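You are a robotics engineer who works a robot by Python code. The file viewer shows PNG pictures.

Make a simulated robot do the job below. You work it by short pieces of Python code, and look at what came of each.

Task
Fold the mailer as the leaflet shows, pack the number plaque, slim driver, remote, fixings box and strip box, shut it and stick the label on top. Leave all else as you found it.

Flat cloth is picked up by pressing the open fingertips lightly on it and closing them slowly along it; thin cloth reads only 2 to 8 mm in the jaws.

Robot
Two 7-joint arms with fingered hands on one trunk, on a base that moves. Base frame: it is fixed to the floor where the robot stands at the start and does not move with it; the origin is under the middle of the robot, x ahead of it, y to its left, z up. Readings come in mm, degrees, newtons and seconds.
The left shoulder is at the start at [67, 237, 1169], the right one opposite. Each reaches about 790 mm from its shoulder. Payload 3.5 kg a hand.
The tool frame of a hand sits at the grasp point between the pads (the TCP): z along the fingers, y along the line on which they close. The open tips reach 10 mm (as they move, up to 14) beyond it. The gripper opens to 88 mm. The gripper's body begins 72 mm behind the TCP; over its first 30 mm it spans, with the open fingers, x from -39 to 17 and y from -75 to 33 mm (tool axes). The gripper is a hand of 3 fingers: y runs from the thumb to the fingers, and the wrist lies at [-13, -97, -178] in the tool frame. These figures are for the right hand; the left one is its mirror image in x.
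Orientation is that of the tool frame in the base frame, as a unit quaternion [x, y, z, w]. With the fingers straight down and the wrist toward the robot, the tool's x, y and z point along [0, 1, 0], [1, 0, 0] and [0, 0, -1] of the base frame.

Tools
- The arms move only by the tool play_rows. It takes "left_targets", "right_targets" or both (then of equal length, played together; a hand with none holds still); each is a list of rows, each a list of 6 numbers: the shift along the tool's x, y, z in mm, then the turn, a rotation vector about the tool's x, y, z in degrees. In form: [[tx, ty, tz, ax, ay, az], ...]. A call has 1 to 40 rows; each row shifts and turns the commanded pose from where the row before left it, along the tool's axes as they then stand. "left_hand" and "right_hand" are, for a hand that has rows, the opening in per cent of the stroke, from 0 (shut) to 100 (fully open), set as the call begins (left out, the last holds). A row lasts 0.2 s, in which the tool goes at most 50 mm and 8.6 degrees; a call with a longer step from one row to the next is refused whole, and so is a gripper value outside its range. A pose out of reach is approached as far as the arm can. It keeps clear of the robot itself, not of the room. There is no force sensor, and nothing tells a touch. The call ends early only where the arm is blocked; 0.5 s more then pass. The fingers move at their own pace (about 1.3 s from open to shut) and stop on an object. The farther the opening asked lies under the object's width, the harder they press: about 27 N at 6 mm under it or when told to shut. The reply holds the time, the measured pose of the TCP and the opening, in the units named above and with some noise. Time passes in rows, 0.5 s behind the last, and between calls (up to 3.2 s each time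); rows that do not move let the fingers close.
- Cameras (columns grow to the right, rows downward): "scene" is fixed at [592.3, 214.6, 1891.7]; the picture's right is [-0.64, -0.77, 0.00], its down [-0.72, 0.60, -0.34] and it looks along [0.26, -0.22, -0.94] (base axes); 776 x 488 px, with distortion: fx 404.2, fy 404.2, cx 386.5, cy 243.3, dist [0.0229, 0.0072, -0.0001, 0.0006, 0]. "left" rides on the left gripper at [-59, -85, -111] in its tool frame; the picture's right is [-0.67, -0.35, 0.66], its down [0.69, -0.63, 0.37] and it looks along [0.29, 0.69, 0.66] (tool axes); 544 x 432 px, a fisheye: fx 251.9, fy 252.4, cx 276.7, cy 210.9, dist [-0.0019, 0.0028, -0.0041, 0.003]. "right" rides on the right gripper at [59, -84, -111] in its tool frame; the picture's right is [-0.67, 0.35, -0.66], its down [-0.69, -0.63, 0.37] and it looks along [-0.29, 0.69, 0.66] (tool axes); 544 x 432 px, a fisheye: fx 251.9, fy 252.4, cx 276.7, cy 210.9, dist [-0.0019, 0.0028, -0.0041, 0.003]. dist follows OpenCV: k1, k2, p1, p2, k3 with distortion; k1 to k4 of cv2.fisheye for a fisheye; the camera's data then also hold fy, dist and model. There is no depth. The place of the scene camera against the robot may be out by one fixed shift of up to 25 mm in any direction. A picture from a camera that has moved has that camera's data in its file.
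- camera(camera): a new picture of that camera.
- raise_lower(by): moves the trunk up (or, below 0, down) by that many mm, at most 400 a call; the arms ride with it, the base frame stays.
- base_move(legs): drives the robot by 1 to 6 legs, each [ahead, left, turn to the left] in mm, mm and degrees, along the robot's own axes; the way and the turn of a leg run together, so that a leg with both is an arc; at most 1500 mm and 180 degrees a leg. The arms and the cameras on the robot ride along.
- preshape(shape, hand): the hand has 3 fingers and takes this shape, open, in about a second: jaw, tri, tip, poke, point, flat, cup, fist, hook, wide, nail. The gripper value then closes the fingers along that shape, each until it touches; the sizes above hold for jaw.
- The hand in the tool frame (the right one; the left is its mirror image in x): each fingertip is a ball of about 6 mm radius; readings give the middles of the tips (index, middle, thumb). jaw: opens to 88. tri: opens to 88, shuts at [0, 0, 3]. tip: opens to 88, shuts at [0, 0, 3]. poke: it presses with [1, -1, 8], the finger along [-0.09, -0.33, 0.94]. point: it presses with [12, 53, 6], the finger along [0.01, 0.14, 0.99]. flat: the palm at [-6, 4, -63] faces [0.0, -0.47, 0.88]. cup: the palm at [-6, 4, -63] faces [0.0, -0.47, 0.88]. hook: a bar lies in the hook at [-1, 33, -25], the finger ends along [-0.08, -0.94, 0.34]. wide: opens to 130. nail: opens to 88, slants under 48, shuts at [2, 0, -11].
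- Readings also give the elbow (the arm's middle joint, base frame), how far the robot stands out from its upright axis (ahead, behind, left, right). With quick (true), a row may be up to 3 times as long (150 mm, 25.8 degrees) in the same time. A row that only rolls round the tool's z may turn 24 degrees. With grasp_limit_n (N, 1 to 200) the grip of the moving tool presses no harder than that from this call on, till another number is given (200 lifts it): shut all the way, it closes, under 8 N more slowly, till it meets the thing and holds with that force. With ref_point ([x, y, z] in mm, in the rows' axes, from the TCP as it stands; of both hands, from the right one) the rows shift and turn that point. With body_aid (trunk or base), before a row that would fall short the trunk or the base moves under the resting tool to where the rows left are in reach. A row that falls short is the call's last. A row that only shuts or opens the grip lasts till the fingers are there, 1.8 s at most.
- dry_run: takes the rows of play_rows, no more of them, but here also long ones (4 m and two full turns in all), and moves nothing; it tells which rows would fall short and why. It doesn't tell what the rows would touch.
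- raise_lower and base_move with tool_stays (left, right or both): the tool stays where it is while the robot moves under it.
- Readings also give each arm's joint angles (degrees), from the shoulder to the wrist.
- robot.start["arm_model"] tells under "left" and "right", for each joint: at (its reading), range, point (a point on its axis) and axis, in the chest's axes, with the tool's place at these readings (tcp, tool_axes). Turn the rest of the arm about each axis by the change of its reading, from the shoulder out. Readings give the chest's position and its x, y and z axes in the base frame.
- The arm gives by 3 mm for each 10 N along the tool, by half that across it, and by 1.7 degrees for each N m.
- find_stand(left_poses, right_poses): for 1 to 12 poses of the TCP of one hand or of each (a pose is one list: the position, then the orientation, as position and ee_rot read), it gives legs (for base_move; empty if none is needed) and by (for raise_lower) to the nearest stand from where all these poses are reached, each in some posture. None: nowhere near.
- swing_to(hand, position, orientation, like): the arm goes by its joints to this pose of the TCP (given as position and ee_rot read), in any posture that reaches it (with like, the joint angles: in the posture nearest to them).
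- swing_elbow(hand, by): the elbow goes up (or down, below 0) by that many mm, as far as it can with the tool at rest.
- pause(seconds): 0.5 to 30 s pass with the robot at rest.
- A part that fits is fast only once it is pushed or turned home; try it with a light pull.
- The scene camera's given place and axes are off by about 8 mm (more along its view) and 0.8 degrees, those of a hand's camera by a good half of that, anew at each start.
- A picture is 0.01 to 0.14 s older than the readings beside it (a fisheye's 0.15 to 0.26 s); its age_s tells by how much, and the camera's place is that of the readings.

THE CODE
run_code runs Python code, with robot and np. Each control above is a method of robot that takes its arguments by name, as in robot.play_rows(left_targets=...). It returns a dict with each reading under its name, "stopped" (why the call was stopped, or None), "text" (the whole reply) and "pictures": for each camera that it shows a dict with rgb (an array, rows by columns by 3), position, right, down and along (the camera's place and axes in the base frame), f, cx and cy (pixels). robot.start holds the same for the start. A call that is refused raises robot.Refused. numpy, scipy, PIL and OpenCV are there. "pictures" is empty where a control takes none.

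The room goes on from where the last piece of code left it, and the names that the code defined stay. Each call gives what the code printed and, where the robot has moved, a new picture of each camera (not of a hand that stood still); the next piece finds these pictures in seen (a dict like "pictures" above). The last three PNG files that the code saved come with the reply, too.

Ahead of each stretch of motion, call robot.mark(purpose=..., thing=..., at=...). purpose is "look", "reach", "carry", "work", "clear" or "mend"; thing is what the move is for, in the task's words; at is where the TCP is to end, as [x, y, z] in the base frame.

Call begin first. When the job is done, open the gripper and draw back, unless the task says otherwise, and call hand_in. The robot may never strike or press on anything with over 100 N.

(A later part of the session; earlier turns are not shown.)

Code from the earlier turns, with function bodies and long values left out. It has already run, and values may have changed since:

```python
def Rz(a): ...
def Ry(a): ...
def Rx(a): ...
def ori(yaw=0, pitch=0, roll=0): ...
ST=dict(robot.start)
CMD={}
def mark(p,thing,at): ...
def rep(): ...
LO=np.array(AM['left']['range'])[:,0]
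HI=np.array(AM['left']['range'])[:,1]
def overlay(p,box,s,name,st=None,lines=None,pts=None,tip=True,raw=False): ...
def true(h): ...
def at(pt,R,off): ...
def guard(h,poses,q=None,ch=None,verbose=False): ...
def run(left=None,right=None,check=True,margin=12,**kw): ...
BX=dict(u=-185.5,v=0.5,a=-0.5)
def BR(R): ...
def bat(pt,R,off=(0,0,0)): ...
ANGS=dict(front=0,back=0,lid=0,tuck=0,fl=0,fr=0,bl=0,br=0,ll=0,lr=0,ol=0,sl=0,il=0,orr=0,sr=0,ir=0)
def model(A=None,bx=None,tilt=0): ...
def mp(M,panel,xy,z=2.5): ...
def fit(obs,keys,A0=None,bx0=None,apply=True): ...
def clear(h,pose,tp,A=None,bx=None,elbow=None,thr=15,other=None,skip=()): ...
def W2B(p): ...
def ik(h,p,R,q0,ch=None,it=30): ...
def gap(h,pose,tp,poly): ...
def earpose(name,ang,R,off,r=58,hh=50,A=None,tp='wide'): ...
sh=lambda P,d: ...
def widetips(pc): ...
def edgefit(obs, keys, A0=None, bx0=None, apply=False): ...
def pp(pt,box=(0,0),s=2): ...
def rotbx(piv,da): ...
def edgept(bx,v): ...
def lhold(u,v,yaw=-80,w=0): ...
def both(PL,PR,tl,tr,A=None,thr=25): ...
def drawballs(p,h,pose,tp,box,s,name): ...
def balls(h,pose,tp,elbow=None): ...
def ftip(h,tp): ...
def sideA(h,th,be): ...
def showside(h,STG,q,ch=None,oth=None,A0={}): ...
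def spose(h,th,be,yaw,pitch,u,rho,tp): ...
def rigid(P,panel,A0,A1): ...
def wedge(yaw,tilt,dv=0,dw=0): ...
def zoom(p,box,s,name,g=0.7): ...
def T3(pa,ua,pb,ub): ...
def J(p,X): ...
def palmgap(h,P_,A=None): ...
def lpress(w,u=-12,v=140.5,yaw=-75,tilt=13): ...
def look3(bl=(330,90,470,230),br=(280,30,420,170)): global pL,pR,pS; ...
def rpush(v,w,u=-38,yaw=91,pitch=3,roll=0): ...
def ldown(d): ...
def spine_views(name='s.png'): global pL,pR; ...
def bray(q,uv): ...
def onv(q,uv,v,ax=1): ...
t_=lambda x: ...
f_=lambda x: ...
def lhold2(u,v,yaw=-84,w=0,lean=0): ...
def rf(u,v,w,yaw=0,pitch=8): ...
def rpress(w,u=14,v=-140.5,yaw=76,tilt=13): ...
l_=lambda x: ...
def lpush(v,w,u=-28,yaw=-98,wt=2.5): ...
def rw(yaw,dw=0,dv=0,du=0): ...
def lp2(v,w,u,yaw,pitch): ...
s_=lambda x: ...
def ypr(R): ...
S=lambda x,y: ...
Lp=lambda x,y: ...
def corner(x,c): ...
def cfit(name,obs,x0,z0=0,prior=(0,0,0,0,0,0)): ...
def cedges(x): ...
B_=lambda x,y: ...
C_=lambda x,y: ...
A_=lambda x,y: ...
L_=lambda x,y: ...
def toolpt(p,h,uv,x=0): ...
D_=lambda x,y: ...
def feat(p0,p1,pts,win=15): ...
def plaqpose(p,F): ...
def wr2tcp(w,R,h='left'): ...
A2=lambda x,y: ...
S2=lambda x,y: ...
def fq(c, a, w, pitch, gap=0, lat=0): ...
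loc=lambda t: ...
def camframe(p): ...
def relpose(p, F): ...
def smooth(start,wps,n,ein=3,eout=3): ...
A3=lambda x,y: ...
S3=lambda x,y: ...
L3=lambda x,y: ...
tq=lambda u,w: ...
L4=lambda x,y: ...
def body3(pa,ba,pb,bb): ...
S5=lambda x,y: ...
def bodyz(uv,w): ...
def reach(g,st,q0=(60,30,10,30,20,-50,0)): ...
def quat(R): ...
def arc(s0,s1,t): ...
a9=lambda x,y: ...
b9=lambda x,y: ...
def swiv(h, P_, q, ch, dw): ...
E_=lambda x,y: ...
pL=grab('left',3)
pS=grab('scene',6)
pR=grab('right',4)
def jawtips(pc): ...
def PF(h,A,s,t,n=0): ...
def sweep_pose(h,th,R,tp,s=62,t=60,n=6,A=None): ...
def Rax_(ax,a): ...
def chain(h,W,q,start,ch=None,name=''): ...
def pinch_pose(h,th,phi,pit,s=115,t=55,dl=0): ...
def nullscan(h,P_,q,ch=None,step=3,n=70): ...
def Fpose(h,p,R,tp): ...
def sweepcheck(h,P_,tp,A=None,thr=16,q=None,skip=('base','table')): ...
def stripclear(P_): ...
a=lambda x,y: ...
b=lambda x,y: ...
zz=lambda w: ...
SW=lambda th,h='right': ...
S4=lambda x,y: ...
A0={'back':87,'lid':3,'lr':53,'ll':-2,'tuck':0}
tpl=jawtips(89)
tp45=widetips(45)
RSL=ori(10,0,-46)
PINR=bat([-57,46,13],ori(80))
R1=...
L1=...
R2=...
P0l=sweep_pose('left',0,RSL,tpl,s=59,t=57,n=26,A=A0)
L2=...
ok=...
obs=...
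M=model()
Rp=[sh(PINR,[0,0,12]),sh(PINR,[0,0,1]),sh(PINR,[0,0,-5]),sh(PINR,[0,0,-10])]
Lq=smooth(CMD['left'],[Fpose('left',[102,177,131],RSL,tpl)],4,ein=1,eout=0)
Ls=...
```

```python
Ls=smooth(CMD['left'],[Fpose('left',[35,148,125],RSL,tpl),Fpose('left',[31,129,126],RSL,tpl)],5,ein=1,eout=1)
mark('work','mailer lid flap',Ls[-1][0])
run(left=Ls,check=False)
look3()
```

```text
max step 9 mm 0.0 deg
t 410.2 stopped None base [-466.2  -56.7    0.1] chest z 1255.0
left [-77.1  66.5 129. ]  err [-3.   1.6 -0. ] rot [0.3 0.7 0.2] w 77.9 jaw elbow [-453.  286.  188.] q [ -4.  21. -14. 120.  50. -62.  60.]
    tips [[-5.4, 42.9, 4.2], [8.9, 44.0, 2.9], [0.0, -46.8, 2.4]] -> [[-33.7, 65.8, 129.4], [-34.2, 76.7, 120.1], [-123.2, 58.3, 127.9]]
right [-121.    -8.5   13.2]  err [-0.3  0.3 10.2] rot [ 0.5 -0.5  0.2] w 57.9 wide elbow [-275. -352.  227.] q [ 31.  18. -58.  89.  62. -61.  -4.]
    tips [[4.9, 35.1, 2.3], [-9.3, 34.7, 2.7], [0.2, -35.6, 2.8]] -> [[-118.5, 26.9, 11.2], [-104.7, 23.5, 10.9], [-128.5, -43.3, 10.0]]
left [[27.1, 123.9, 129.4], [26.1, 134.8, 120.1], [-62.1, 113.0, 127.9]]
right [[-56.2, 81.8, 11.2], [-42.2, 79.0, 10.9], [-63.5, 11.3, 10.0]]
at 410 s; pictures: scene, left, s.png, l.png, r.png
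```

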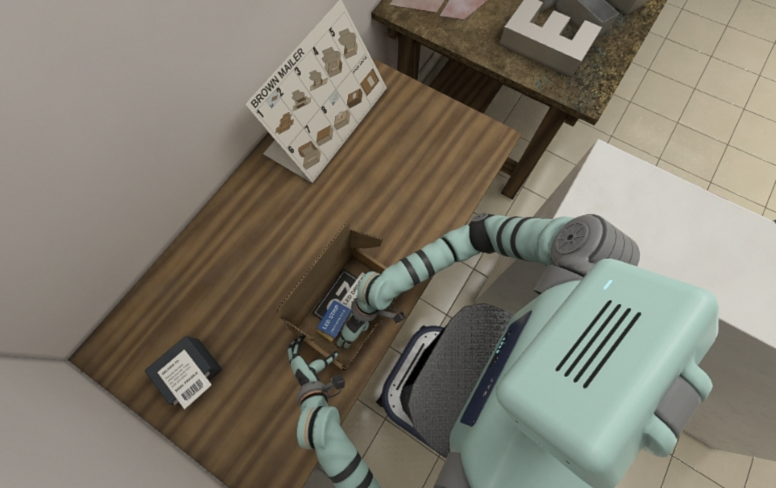

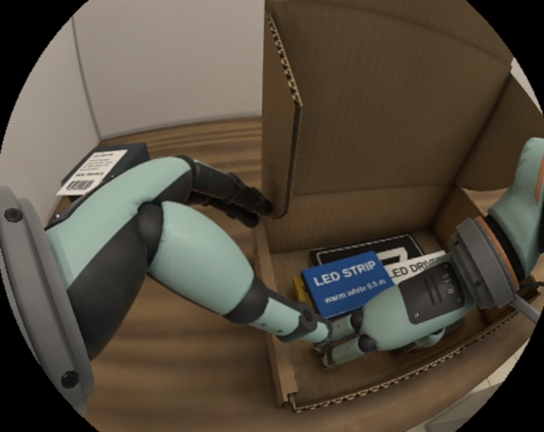

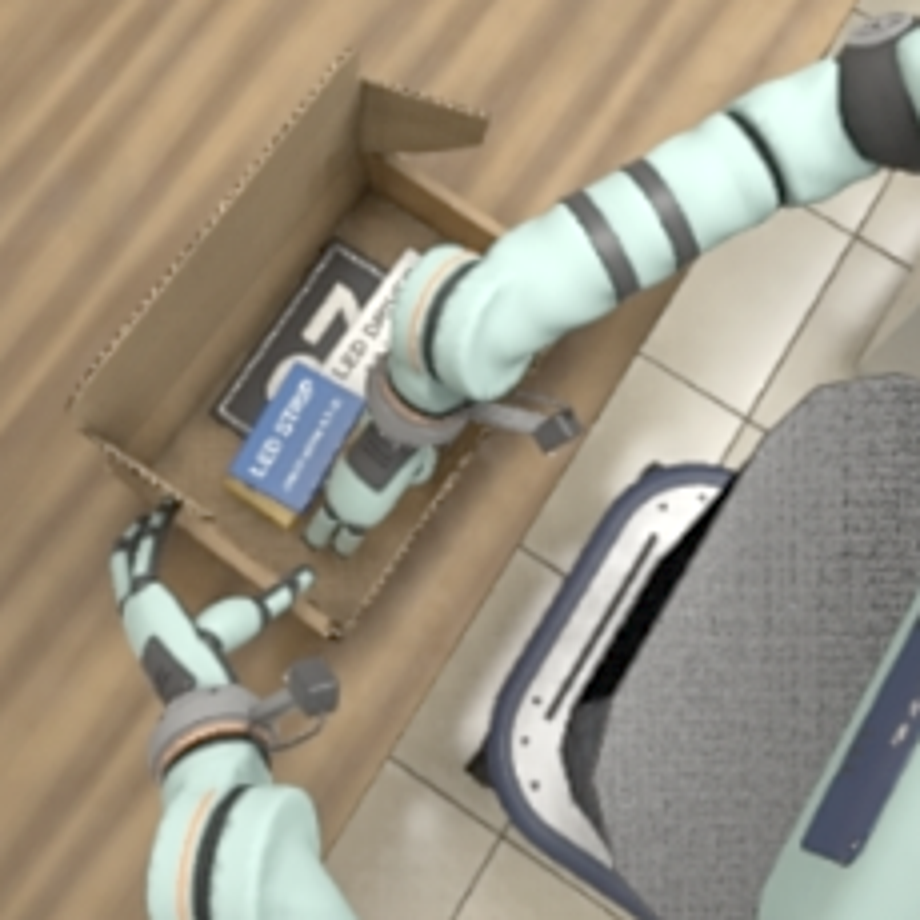

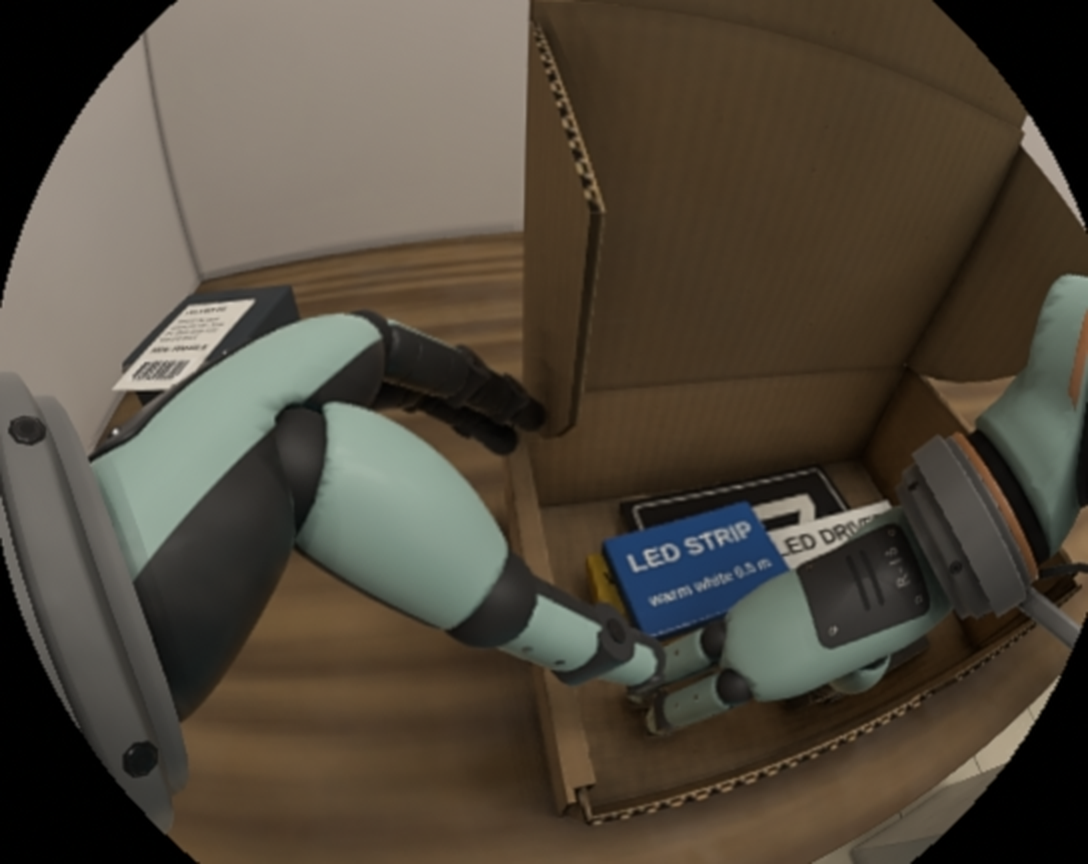

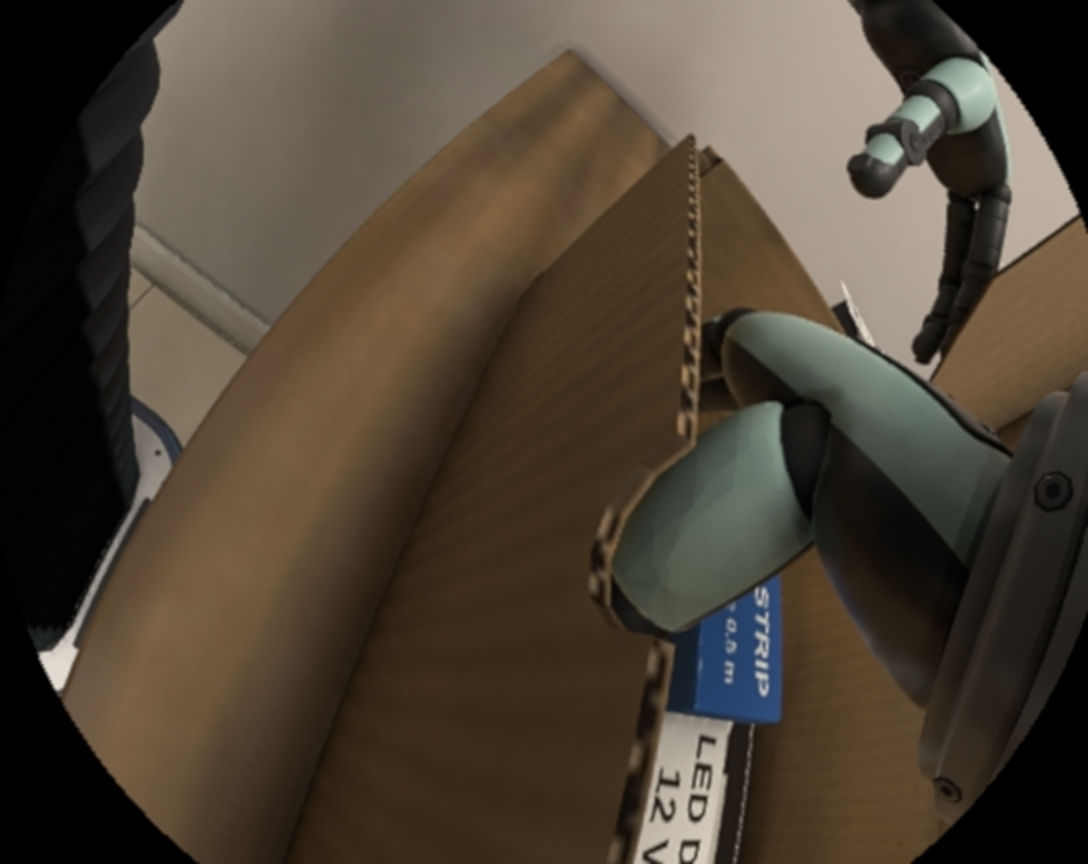

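```python
obs=[(pL,'lid',(343.5,-122),Lp(1022,131)),(pL,'ll',(310,200.5),Lp(604,210)),(pL,'ll',(250,200.5),Lp(578,424)),(pL,'ll',(337,122),Lp(540,28)),(pL,'lid',(174.5,-122),Lp(908,367)),(pS,'lr',(310,-200.5),S4(488,119)),(pS,'lr',(337,-122),S4(361,82))]
fit(obs,['back','lid','lr','ll'])
A0={'ll':60}
tp70=widetips(70)
RA=ori(0,3,-30)
def TK(th,t=66,n=6,v=20,A=None): return mp(model({**(A or {}),'tuck':th}),'tuck',(343.5+t,v),z=-n)
def Apose(th,t=66,n=6,v=20,R=None):
    off=(np.array(tpl[0])+tpl[1])/2*np.array([-1,1,1]);return at(TK(th,t,n,v),BR(RA if R is None else R),off)
RB=Ry(-100)@ori(90)@Rz(0);RB=Rx(-4)@RB
def Bpose(n,s=157): return at(mp(model(),'lid',(174.5+s,0),z=2.5+6+n),BR(RB),(-2,0,3))
PB=Bpose(0);print('B tips',[W2B(PB[0]+PB[1]@t).round(1) for t in tp70],W2B(mp(model(),'lid',(343.5,0))).round(1))
L1=smooth(CMD['left'],[Fpose('left',[36,152,134],RSL,tpl),Fpose('left',[48,168,165],ori(8,0,-44),tpl),Fpose('left',[62,165,240],ori(4,0,-38),tpl),Fpose('left',[78,125,312],ori(0,3,-32),tpl),Fpose('left',[78,70,323],RA,tpl),Apose(0,n=18)],16,ein=2,eout=3)
R1=[CMD['right']]*3+smooth(CMD['right'],[bat([-57,44,60],ori(80)),bat([-48,28,135],Ry(-15)@ori(84)),bat([0,6,215],Ry(-65)@ori(90)),Bpose(14)],15,ein=1,eout=1)
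sweepcheck('left',L1,tpl,A0,thr=12);guard('left',L1)
sweepcheck('right',R1,tp70,A0,thr=12);guard('right',R1)
both(L1,R1,tpl,tp70)
for th in(0,30,65,80,100):
    print(th,clear('left',Apose(th),tpl,{**A0,'tuck':th},other=balls('right',PB,tp70),thr=25),clear('right',PB,tp70,{**A0,'tuck':th},thr=8))
q=guard('left',L1+[Apose(t) for t in(0,30,60,80,100)])[1]
```

```text
{'back': 92.8, 'lid': 5.6, 'lr': 63.5, 'll': 92.2} res [ 0.4  1.   0.2 -0.3 -0.4  0.  -4.4 -4.6 -3.9 -0.1  1.1  0.1  0.1  0.3]
B tips [array([ 50.8,  50.6, 232.7]), array([ 48.4,  51.5, 246.5]), array([ 49.4, -51.6, 244.7])] [ 56.8   0.  256.5]
max step 27 mm 2.3 deg
max step 36 mm 8.5 deg
   left 0 [-12. 130. 131.] {'palm/ll': 10, 'index/ll': -7, 'middle/ll': -7}
   left 1 [ -8. 144. 137.] {'index/ll': -4, 'middle/ll': 3}
left clear {'block': 699, 'wall': 4, 'table': 213, 'lim': 16} e 0.001 end q [  44.   28.  -31.  127.   69. -110.  108.] elbow [-219.  281.  294.] wrist [-143.   65.  468.]
right clear {'block': 74, 'wall': 479, 'table': 165, 'lim': 17} e 0.000 end q [ 27.  31. -64. 113. -49. -45.   5.] elbow [-305. -421.  237.] wrist [-210. -150.  228.]
hands (56, 0, 'thumb', 'palm')
0 {'index/tuck': 1, 'middle/tuck': 1} {'index/lid': 2, 'middle/lid': 2, 'thumb/lid': 2, 'middle/tuck': 6, 'thumb/tuck': 6}
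30 {'index/tuck': 3, 'middle/tuck': -1} {'index/lid': 2, 'middle/lid': 2, 'thumb/lid': 2, 'middle/tuck': 5, 'thumb/tuck': 6}
65 {'index/tuck': 4, 'middle/tuck': -2} {'index/lid': 2, 'middle/lid': 2, 'thumb/lid': 2, 'middle/tuck': 4, 'thumb/tuck': 5}
80 {'index/tuck': 4, 'middle/tuck': -2, 'index/other': 16, 'middle/other': 12} {'index/lid': 2, 'middle/lid': 2, 'thumb/lid': 2, 'palm/tuck': 6, 'middle/tuck': 2, 'thumb/tuck': 4}
100 {'index/tuck': 4, 'middle/tuck': -2, 'index/other': -2, 'middle/other': -3} {'index/lid': 2, 'middle/lid': 2, 'thumb/lid': 2, 'palm/tuck': -12, 'index/tuck': 3, 'middle/tuck': -9, 'thumb/tuck': -10, 'thumbbase/tuck': -14}
left clear {'block': 699, 'wall': 4, 'table': 185, 'lim': 4} e 0.001 end q [  27.   30.  -42.  137.   50. -102.  108.] elbow [-295.  304.  241.] wrist [-217.   68.  386.]
at 410 s; pictures: none, as the robot has not moved
```

```python
def etrace(h,P_,q=None,ch=None):
    q=np.array(ST[h+'_joint angles'] if q is None else q,float);E=[];Q=[]
    for p_ in P_:
        q,e,el,wr=ik(h,*p_,q,ch);E.append(el);Q.append(q)
    E=np.array(E);Q=np.array(Q);print('  el v',E[:,1].round().astype(int).tolist(),'\n  q4 max %d q6 %d..%d lim %d end'%(Q[:,3].max(),Q[:,5].min(),Q[:,5].max(),np.minimum(Q-LO,HI-Q).min()),q.round(),E[-1].round());return q
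for yaw,roll,v in((0,-30,20),(0,-18,5),(8,-20,5),(-8,-15,5)):
    RA=ori(yaw,0,roll)
    L1=smooth(CMD['left'],[Fpose('left',[37,152,134],RSL,tpl),Fpose('left',[50,162,165],ori(10,0,-38),tpl),Fpose('left',[64,158,240],ori(8,0,-27),tpl),Fpose('left',[78,125,312],ori(yaw/2+4,0,-22),tpl),Fpose('left',[78,70,323],RA,tpl),Apose(0,n=18,v=v)],16,ein=2,eout=3)
    print(yaw,roll,v);q=etrace('left',L1);q=etrace('left',[Apose(t,v=v,R=ori(yaw,-t*.1,roll)) for t in(0,20,40,60,80,100)],q)
    sweepcheck('left',L1[2:],tpl,A0,thr=10)
```

```text
max step 27 mm 5.1 deg
0 -30 20
  el v [292, 303, 309, 314, 318, 321, 324, 323, 320, 315, 304, 288, 273, 261, 254, 250] 
  q4 max 128 q6 -121..-59 lim 15 end [  42.   21.  -25.  125.   73. -119.  107.] [-225.  250.  274.]
  el v [252, 256, 260, 263, 265, 265] 
  q4 max 135 q6 -127..-120 lim 8 end [  29.   22.  -32.  132.   73. -121.  113.] [-281.  265.  233.]
   left 0 [  1. 152. 155.] {'index/ll': 9}
max step 29 mm 5.6 deg
0 -18 5
  el v [292, 303, 310, 315, 319, 322, 324, 323, 318, 311, 297, 279, 261, 248, 239, 234] 
  q4 max 128 q6 -131..-59 lim 15 end [  52.   21.  -34.  121.   79. -132.  118.] [-189.  234.  312.]
  el v [236, 240, 245, 248, 249, 248] 
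  q4 max 130 q6 -140..-133 lim 13 end [  41.   21.  -41.  128.   81. -135.  127.] [-231.  248.  268.]
max step 29 mm 5.7 deg
8 -20 5
  el v [292, 303, 310, 315, 319, 322, 323, 319, 312, 303, 286, 267, 249, 235, 225, 220] 
  q4 max 128 q6 -138..-59 lim 15 end [  52.   18.  -36.  121.   78. -138.  130.] [-190.  220.  308.]
  el v [222, 224, 230, 233, 233, 232] 
  q4 max 131 q6 -149..-140 lim 12 end [  39.   18.  -42.  129.   80. -142.  138.] [-238.  232.  257.]
max step 28 mm 5.5 deg
-8 -15 5
  el v [292, 303, 310, 314, 319, 322, 325, 326, 324, 319, 305, 287, 271, 258, 249, 245] 
  q4 max 128 q6 -127..-59 lim 15 end [  52.   23.  -33.  120.   81. -127.  107.] [-187.  245.  319.]
  el v [248, 252, 257, 260, 260, 259] 
  q4 max 129 q6 -134..-128 lim 14 end [  43.   24.  -41.  127.   84. -131.  117.] [-223.  259.  279.]
   left 0 [  2. 153. 157.] {'index/ll': 10}
at 410 s; pictures: none, as the robot has not moved
```

```python
RA=ori(-3,0,-27);vA=15
ANGS.update(ll=60)
L1=smooth(CMD['left'],[Fpose('left',[37,153,134],RSL,tpl),Fpose('left',[50,165,163],ori(10,0,-38),tpl),Fpose('left',[64,159,240],ori(8,0,-29),tpl),Fpose('left',[78,125,312],ori(2,0,-27),tpl),Fpose('left',[78,70,321],RA,tpl),Apose(0,n=20,v=vA)],18,ein=2,eout=3)
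R1=[CMD['right']]*3+smooth(CMD['right'],[bat([-57,44,60],ori(80)),bat([-48,28,135],Ry(-15)@ori(84)),bat([0,6,215],Ry(-65)@ori(90)),Bpose(12)],16,ein=1,eout=1)
mark('reach','mailer tuck',L1[-1][0])
run(left=L1,right=R1,rh=70)
look3()
```

```text
max step 24 mm 4.6 deg
max step 34 mm 7.9 deg
left clear {'block': 699, 'wall': 36, 'table': 193, 'lim': 15} e 0.001 end q [  45.   23.  -28.  123.   76. -118.  106.] elbow [-213.  257.  290.] wrist [-128.   59.  481.]
right clear {'block': 75, 'wall': 479, 'table': 165, 'lim': 17} e 0.000 end q [ 27.  31. -64. 113. -49. -44.   5.] elbow [-304. -420.  238.] wrist [-208. -150.  228.]
dry 19 rows ok
t 414.5 stopped None base [-466.2  -56.7    0.1] chest z 1253.9
left [-38.8 -42.5 326.3]  err [ 1.4 -1.2 -1.7] rot [ 0.3  0.8 -0.1] w 78.3 jaw elbow [-205.  259.  295.] q [  46.   24.  -29.  124.   77. -119.  108.]
    tips [[-4.4, 44.8, 3.5], [8.9, 44.0, 2.9], [0.0, -46.8, 2.4]] -> [[5.3, -52.2, 324.4], [5.5, -40.0, 319.0], [-85.5, -39.3, 324.8]]
right [-26.9 -58.2 239.7]  err [0.5 0.4 0.2] rot [-0.1  0.2  0. ] w 90.5 wide elbow [-297. -421.  243.] q [ 27.  32. -65. 115. -48. -46.   4.]
    tips [[4.5, 50.5, 1.8], [-8.4, 50.9, 3.0], [-0.3, -51.7, -0.2]] -> [[-22.4, -8.3, 232.0], [-23.4, -6.9, 244.8], [-29.0, -109.7, 243.6]]
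left [[70.5, 7.5, 324.4], [70.3, 19.7, 319.0], [-20.7, 16.9, 324.8]]
right [[41.2, 50.4, 232.0], [40.1, 51.7, 244.8], [38.5, -51.3, 243.6]]
at 415 s; pictures: scene, right, left, s.png, l.png, r.png
```

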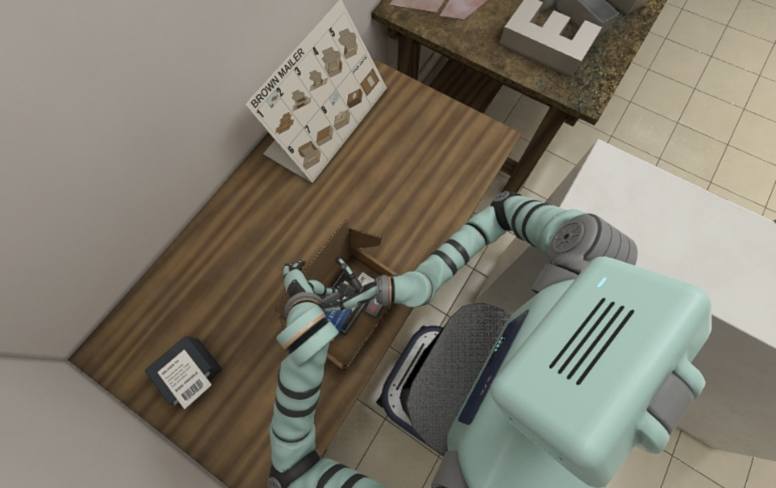

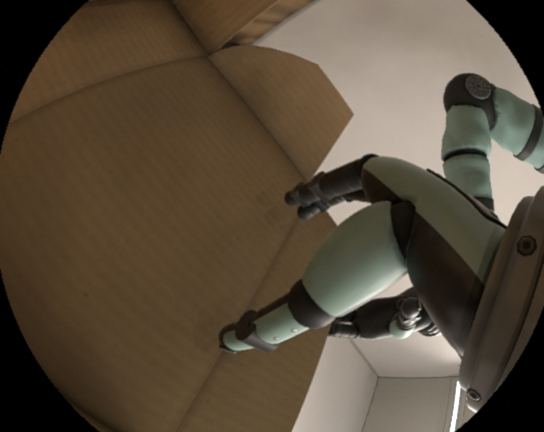

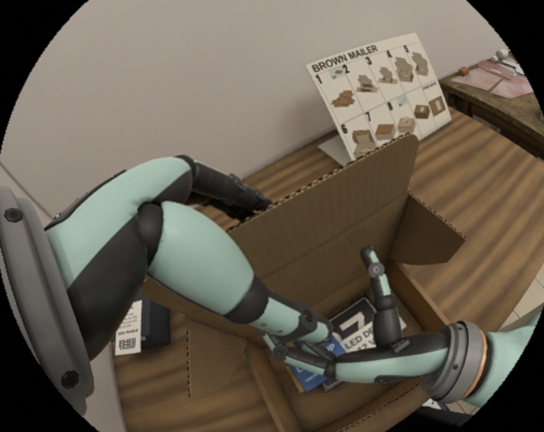

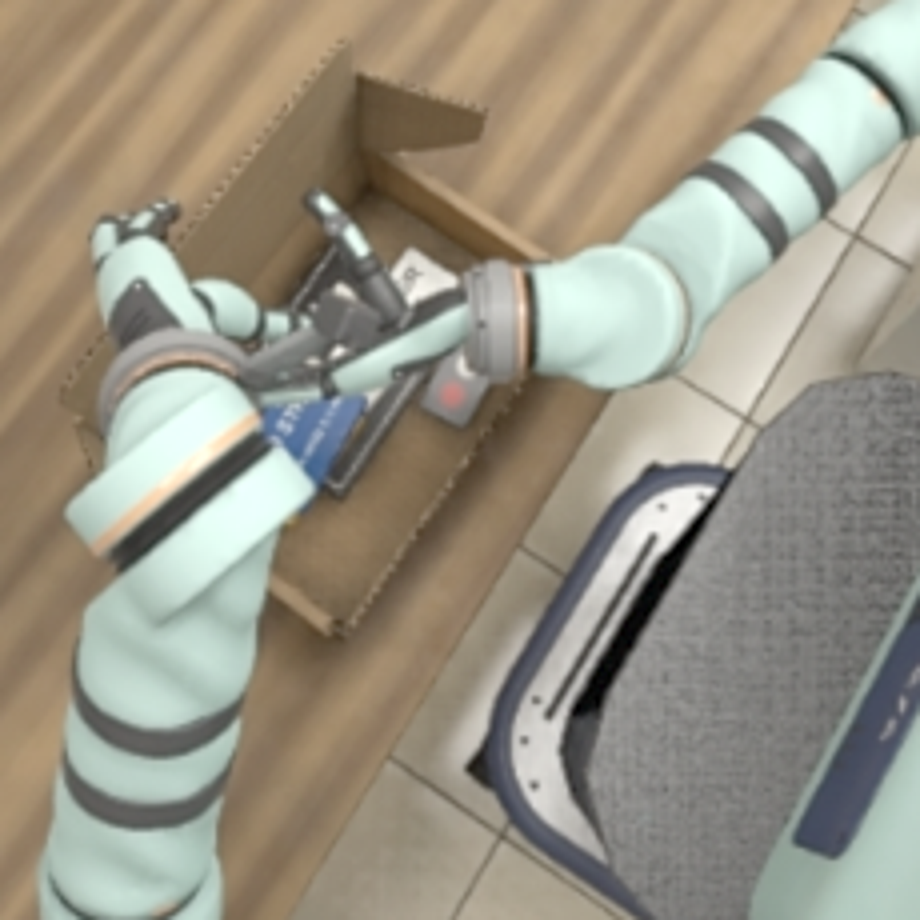

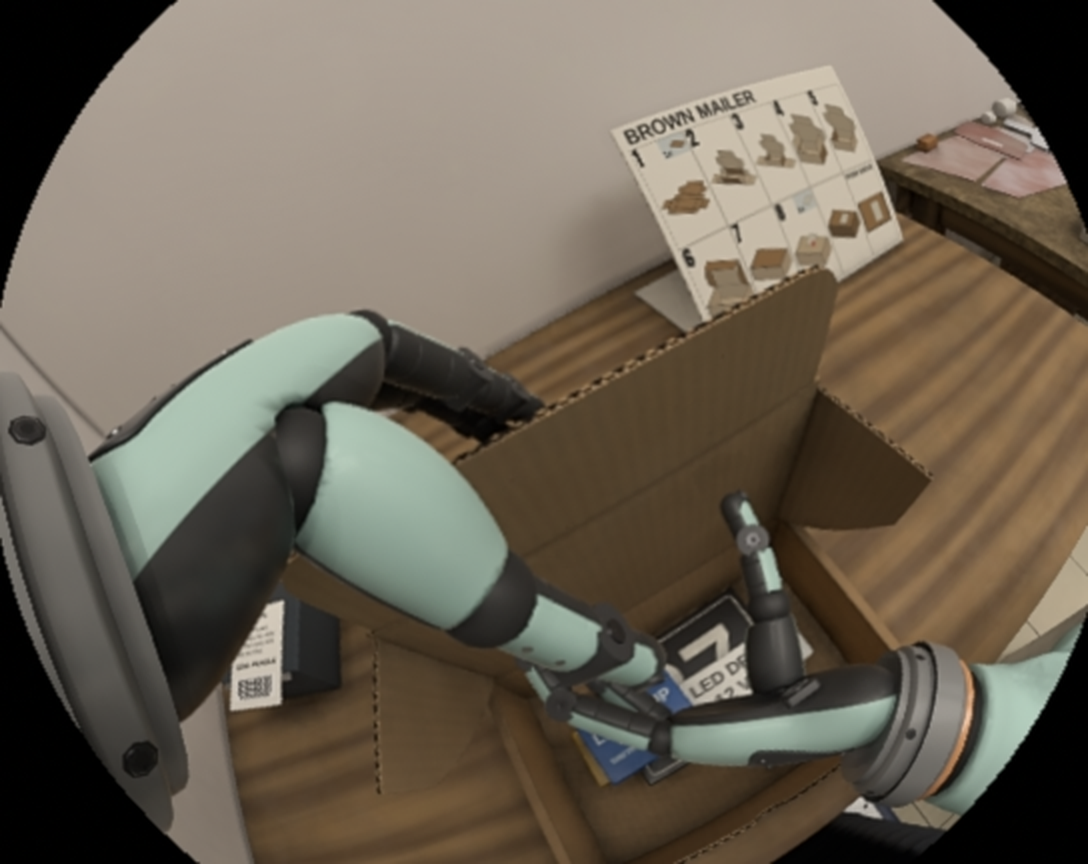

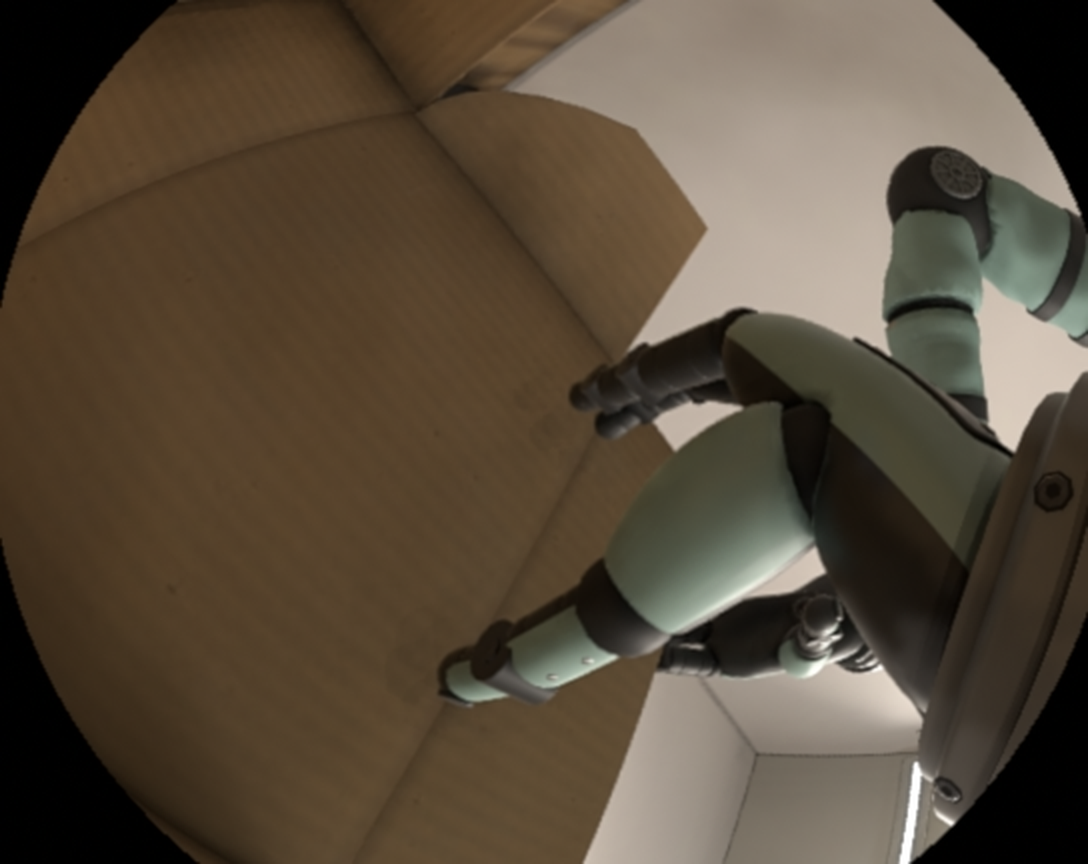

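```python
obs=[(pL,'lr',(310,-200.5),Lp(931,477)),(pL,'lr',(250,-200.5),Lp(895,525)),(pL,'lr',(337,-122),Lp(820,389)),(pL,'ll',(310,200.5),Lp(381,793)),(pL,'ll',(337,122),Lp(376,634)),
(pR,'ll',(310,200.5),Lp(707,228)),(pR,'ll',(250,200.5),Lp(637,129)),(pR,'lid',(174.5,122),Lp(414,112)),(pS,'lr',(310,-200.5),S4(485,114)),(pS,'lr',(337,-122),S4(357,76))]
A1,_=fit(obs,['back','lid','lr','ll'])
eo=[(pL,'tuck',((423.5,-98),(423.5,98)),[Lp(470,461),Lp(600,388),Lp(700,331),Lp(790,283)],2.5),(pR,'tuck',((423.5,-98),(423.5,98)),[Lp(654,680),Lp(618,780),Lp(586,858)],2.5),(pL,'lid',((343.5,-122),(343.5,122)),[Lp(535,552),Lp(700,454),Lp(790,398)],2.5),(pR,'lid',((343.5,-122),(343.5,122)),[Lp(590,447),Lp(505,600),Lp(430,735),Lp(360,850)],2.5)]
edgefit(eo,['lid','tuck'])
M=model()
overlay(pL,(0,0,544,432),2,'l.png',lines=[M[k] for k in('lid','lr','ll','tuck','front','orr','ol')])
overlay(pR,(0,0,544,432),2,'r.png',lines=[M[k] for k in('lid','lr','ll','tuck')])
print(W2B(mp(M,'lid',(343.5,0))),W2B(true('right')[0]),W2B(CMD['right'][0]),W2B(true('left')[0]),W2B(CMD['left'][0]))
```

```text
{'back': 91.3, 'lid': 5.7, 'lr': 63.7, 'll': 57.5} res [-2.   0.1 -2.4 -1.6 -4.9 -0.7 -0.9  1.2 -0.9  2.8  1.1 -0.5  0.1 -0.4 -0.6 -2.7  0.1  0.  -1.   0.3]
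{'lid': 6.6, 'tuck': -1.3} res [0.2 0.4 1.1 0.4 1.  1.1 1.3 2.  2.4 1.5 1.3 1.6 3.  2.8]
[ 62.77409646  -0.         257.08288054] [ 38.65992992  -0.08989485 238.92972049] [ 38.1546662   -0.17373269 239.51329926] [ 26.80285953  16.11930456 324.93974407] [ 24.66228747  16.58959776 327.94681781]
at 415 s; pictures: l.png, r.png
```

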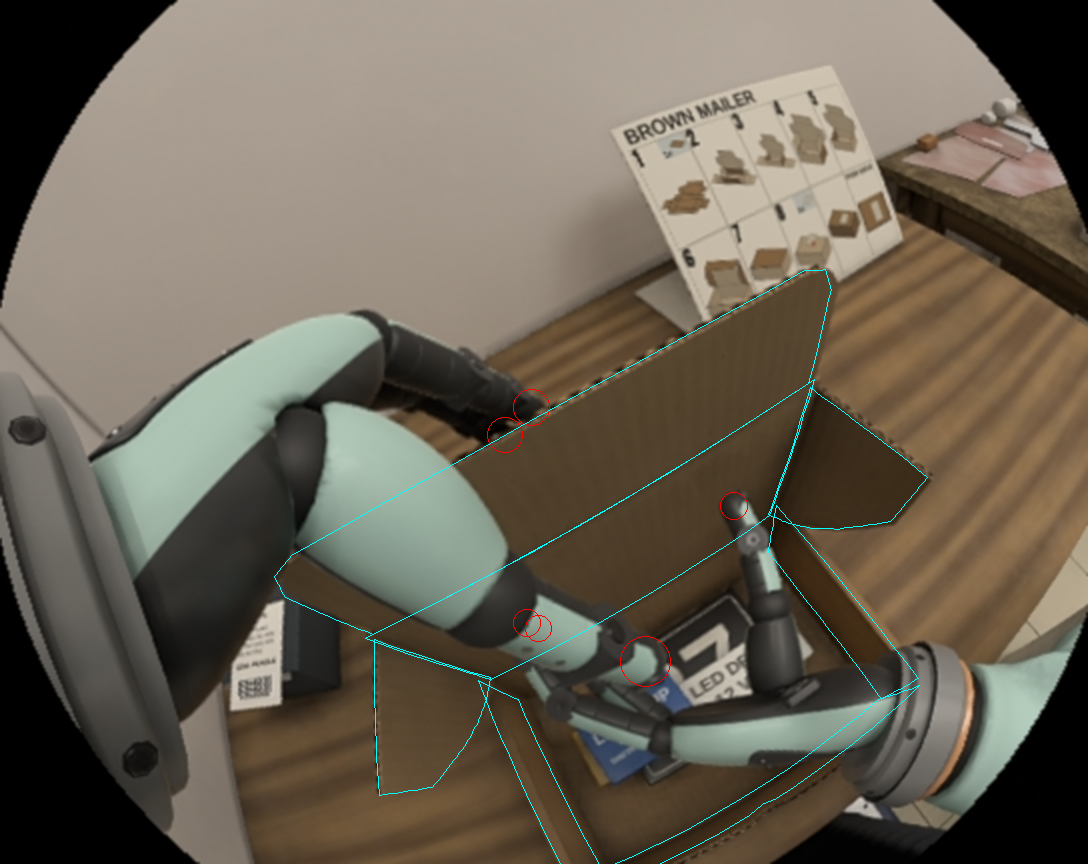

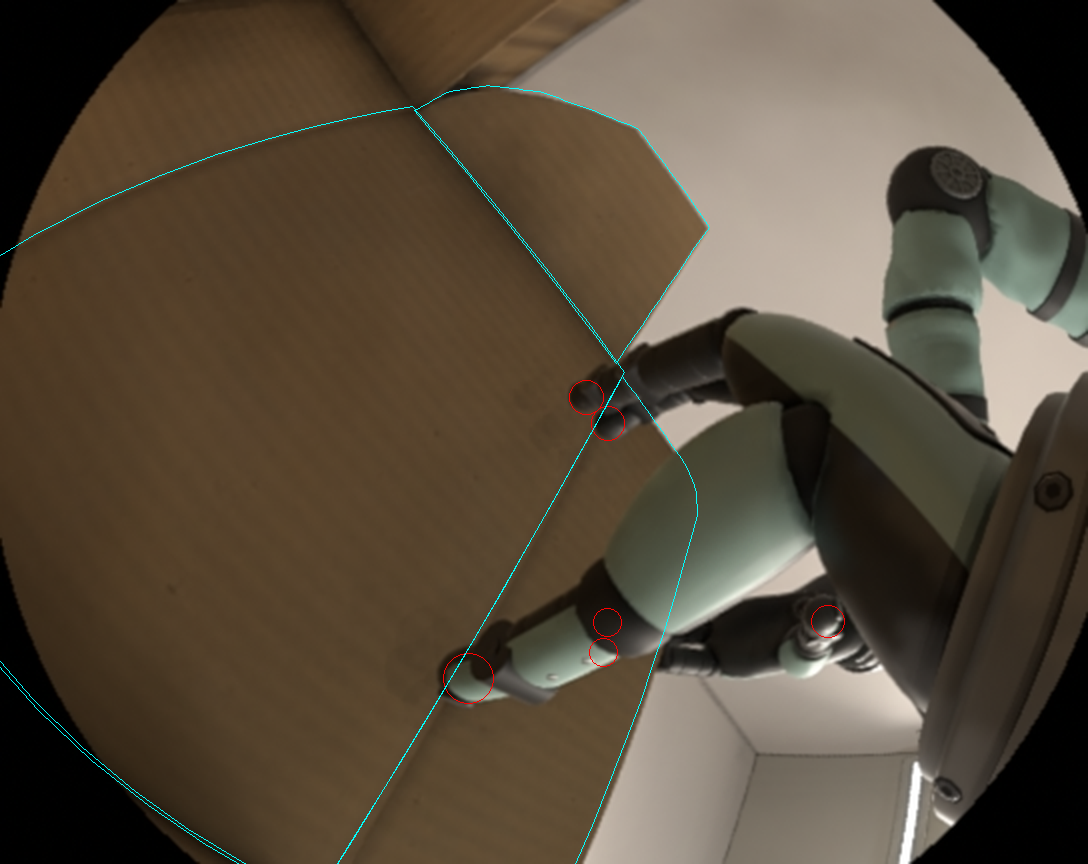

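```python
ANGS.update(back=91.3,lid=6.1,tuck=-.5)
cR=CMD['right'];d=Rz(BX['a'])@np.array([18.5,0,4.5])
Rr=[sh(cR,d*k) for k in(.35,.7,.9,1)]
AP=lambda th,t:Apose(th,t=t,n=6,v=vA,R=ori(-3,-th*.08,-27))
Lr=[Apose(0,n=17,v=vA),Apose(0,n=13,v=vA),Apose(0,n=10,v=vA),AP(0,67)]+[AP(th,t) for th,t in((6,66),(13,64.5),(21,63.5),(30,63),(40,63),(50,63),(60,63))]
print(W2B(Lr[0][0]),W2B(CMD['left'][0]))
mark('work','mailer tuck',Lr[-1][0])
run(left=Lr,right=Rr)
look3()
```

```text
[ 27.69414118  16.58959776 327.81294694] [ 24.66228747  16.58959776 327.94681781]
left clear {'block': 706, 'wall': 90, 'table': 202, 'lim': 10} e 0.001 end q [  40.   26.  -34.  134.   79. -124.  118.] elbow [-231.  275.  272.] wrist [-177.   60.  455.]
right clear {'block': 82, 'wall': 522, 'table': 184, 'lim': 30} e 0.000 end q [ 29.  32. -64. 112. -47. -44.   6.] elbow [-288. -420.  244.] wrist [-190. -150.  232.]
dry 11 rows ok
t 417.2 stopped None base [-466.2  -56.6    0.1] chest z 1254.6
left [-99.1 -38.6 296.8]  err [2.7 0.5 1.9] rot [ 0.3  0.1 -0.1] w 78.3 jaw elbow [-226.  273.  277.] q [  40.   26.  -33.  134.   80. -124.  118.]
    tips [[-4.7, 45.2, 3.5], [8.5, 46.4, 3.2], [0.0, -46.8, 2.4]] -> [[-54.9, -48.4, 291.8], [-53.1, -36.6, 286.1], [-145.8, -35.3, 298.7]]
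right [-10.8 -59.3 242.9]  err [-1.9  0.  -1.1] rot [-0.1  0.2  0.4] w 89.6 wide elbow [-289. -422.  244.] q [ 29.  32. -64. 113. -46. -44.   5.]
    tips [[4.5, 50.5, 1.8], [-8.9, 51.4, 2.1], [-0.5, -51.6, 0.2]] -> [[-6.7, -9.4, 235.1], [-8.6, -7.5, 248.3], [-12.3, -110.7, 247.1]]
left [[10.3, 9.0, 291.8], [11.6, 20.8, 286.1], [-81.1, 18.6, 298.7]]
right [[56.9, 49.9, 235.1], [54.9, 51.7, 248.3], [55.2, -51.7, 247.1]]
at 418 s; pictures: scene, right, left, s.png, l.png, r.png
```

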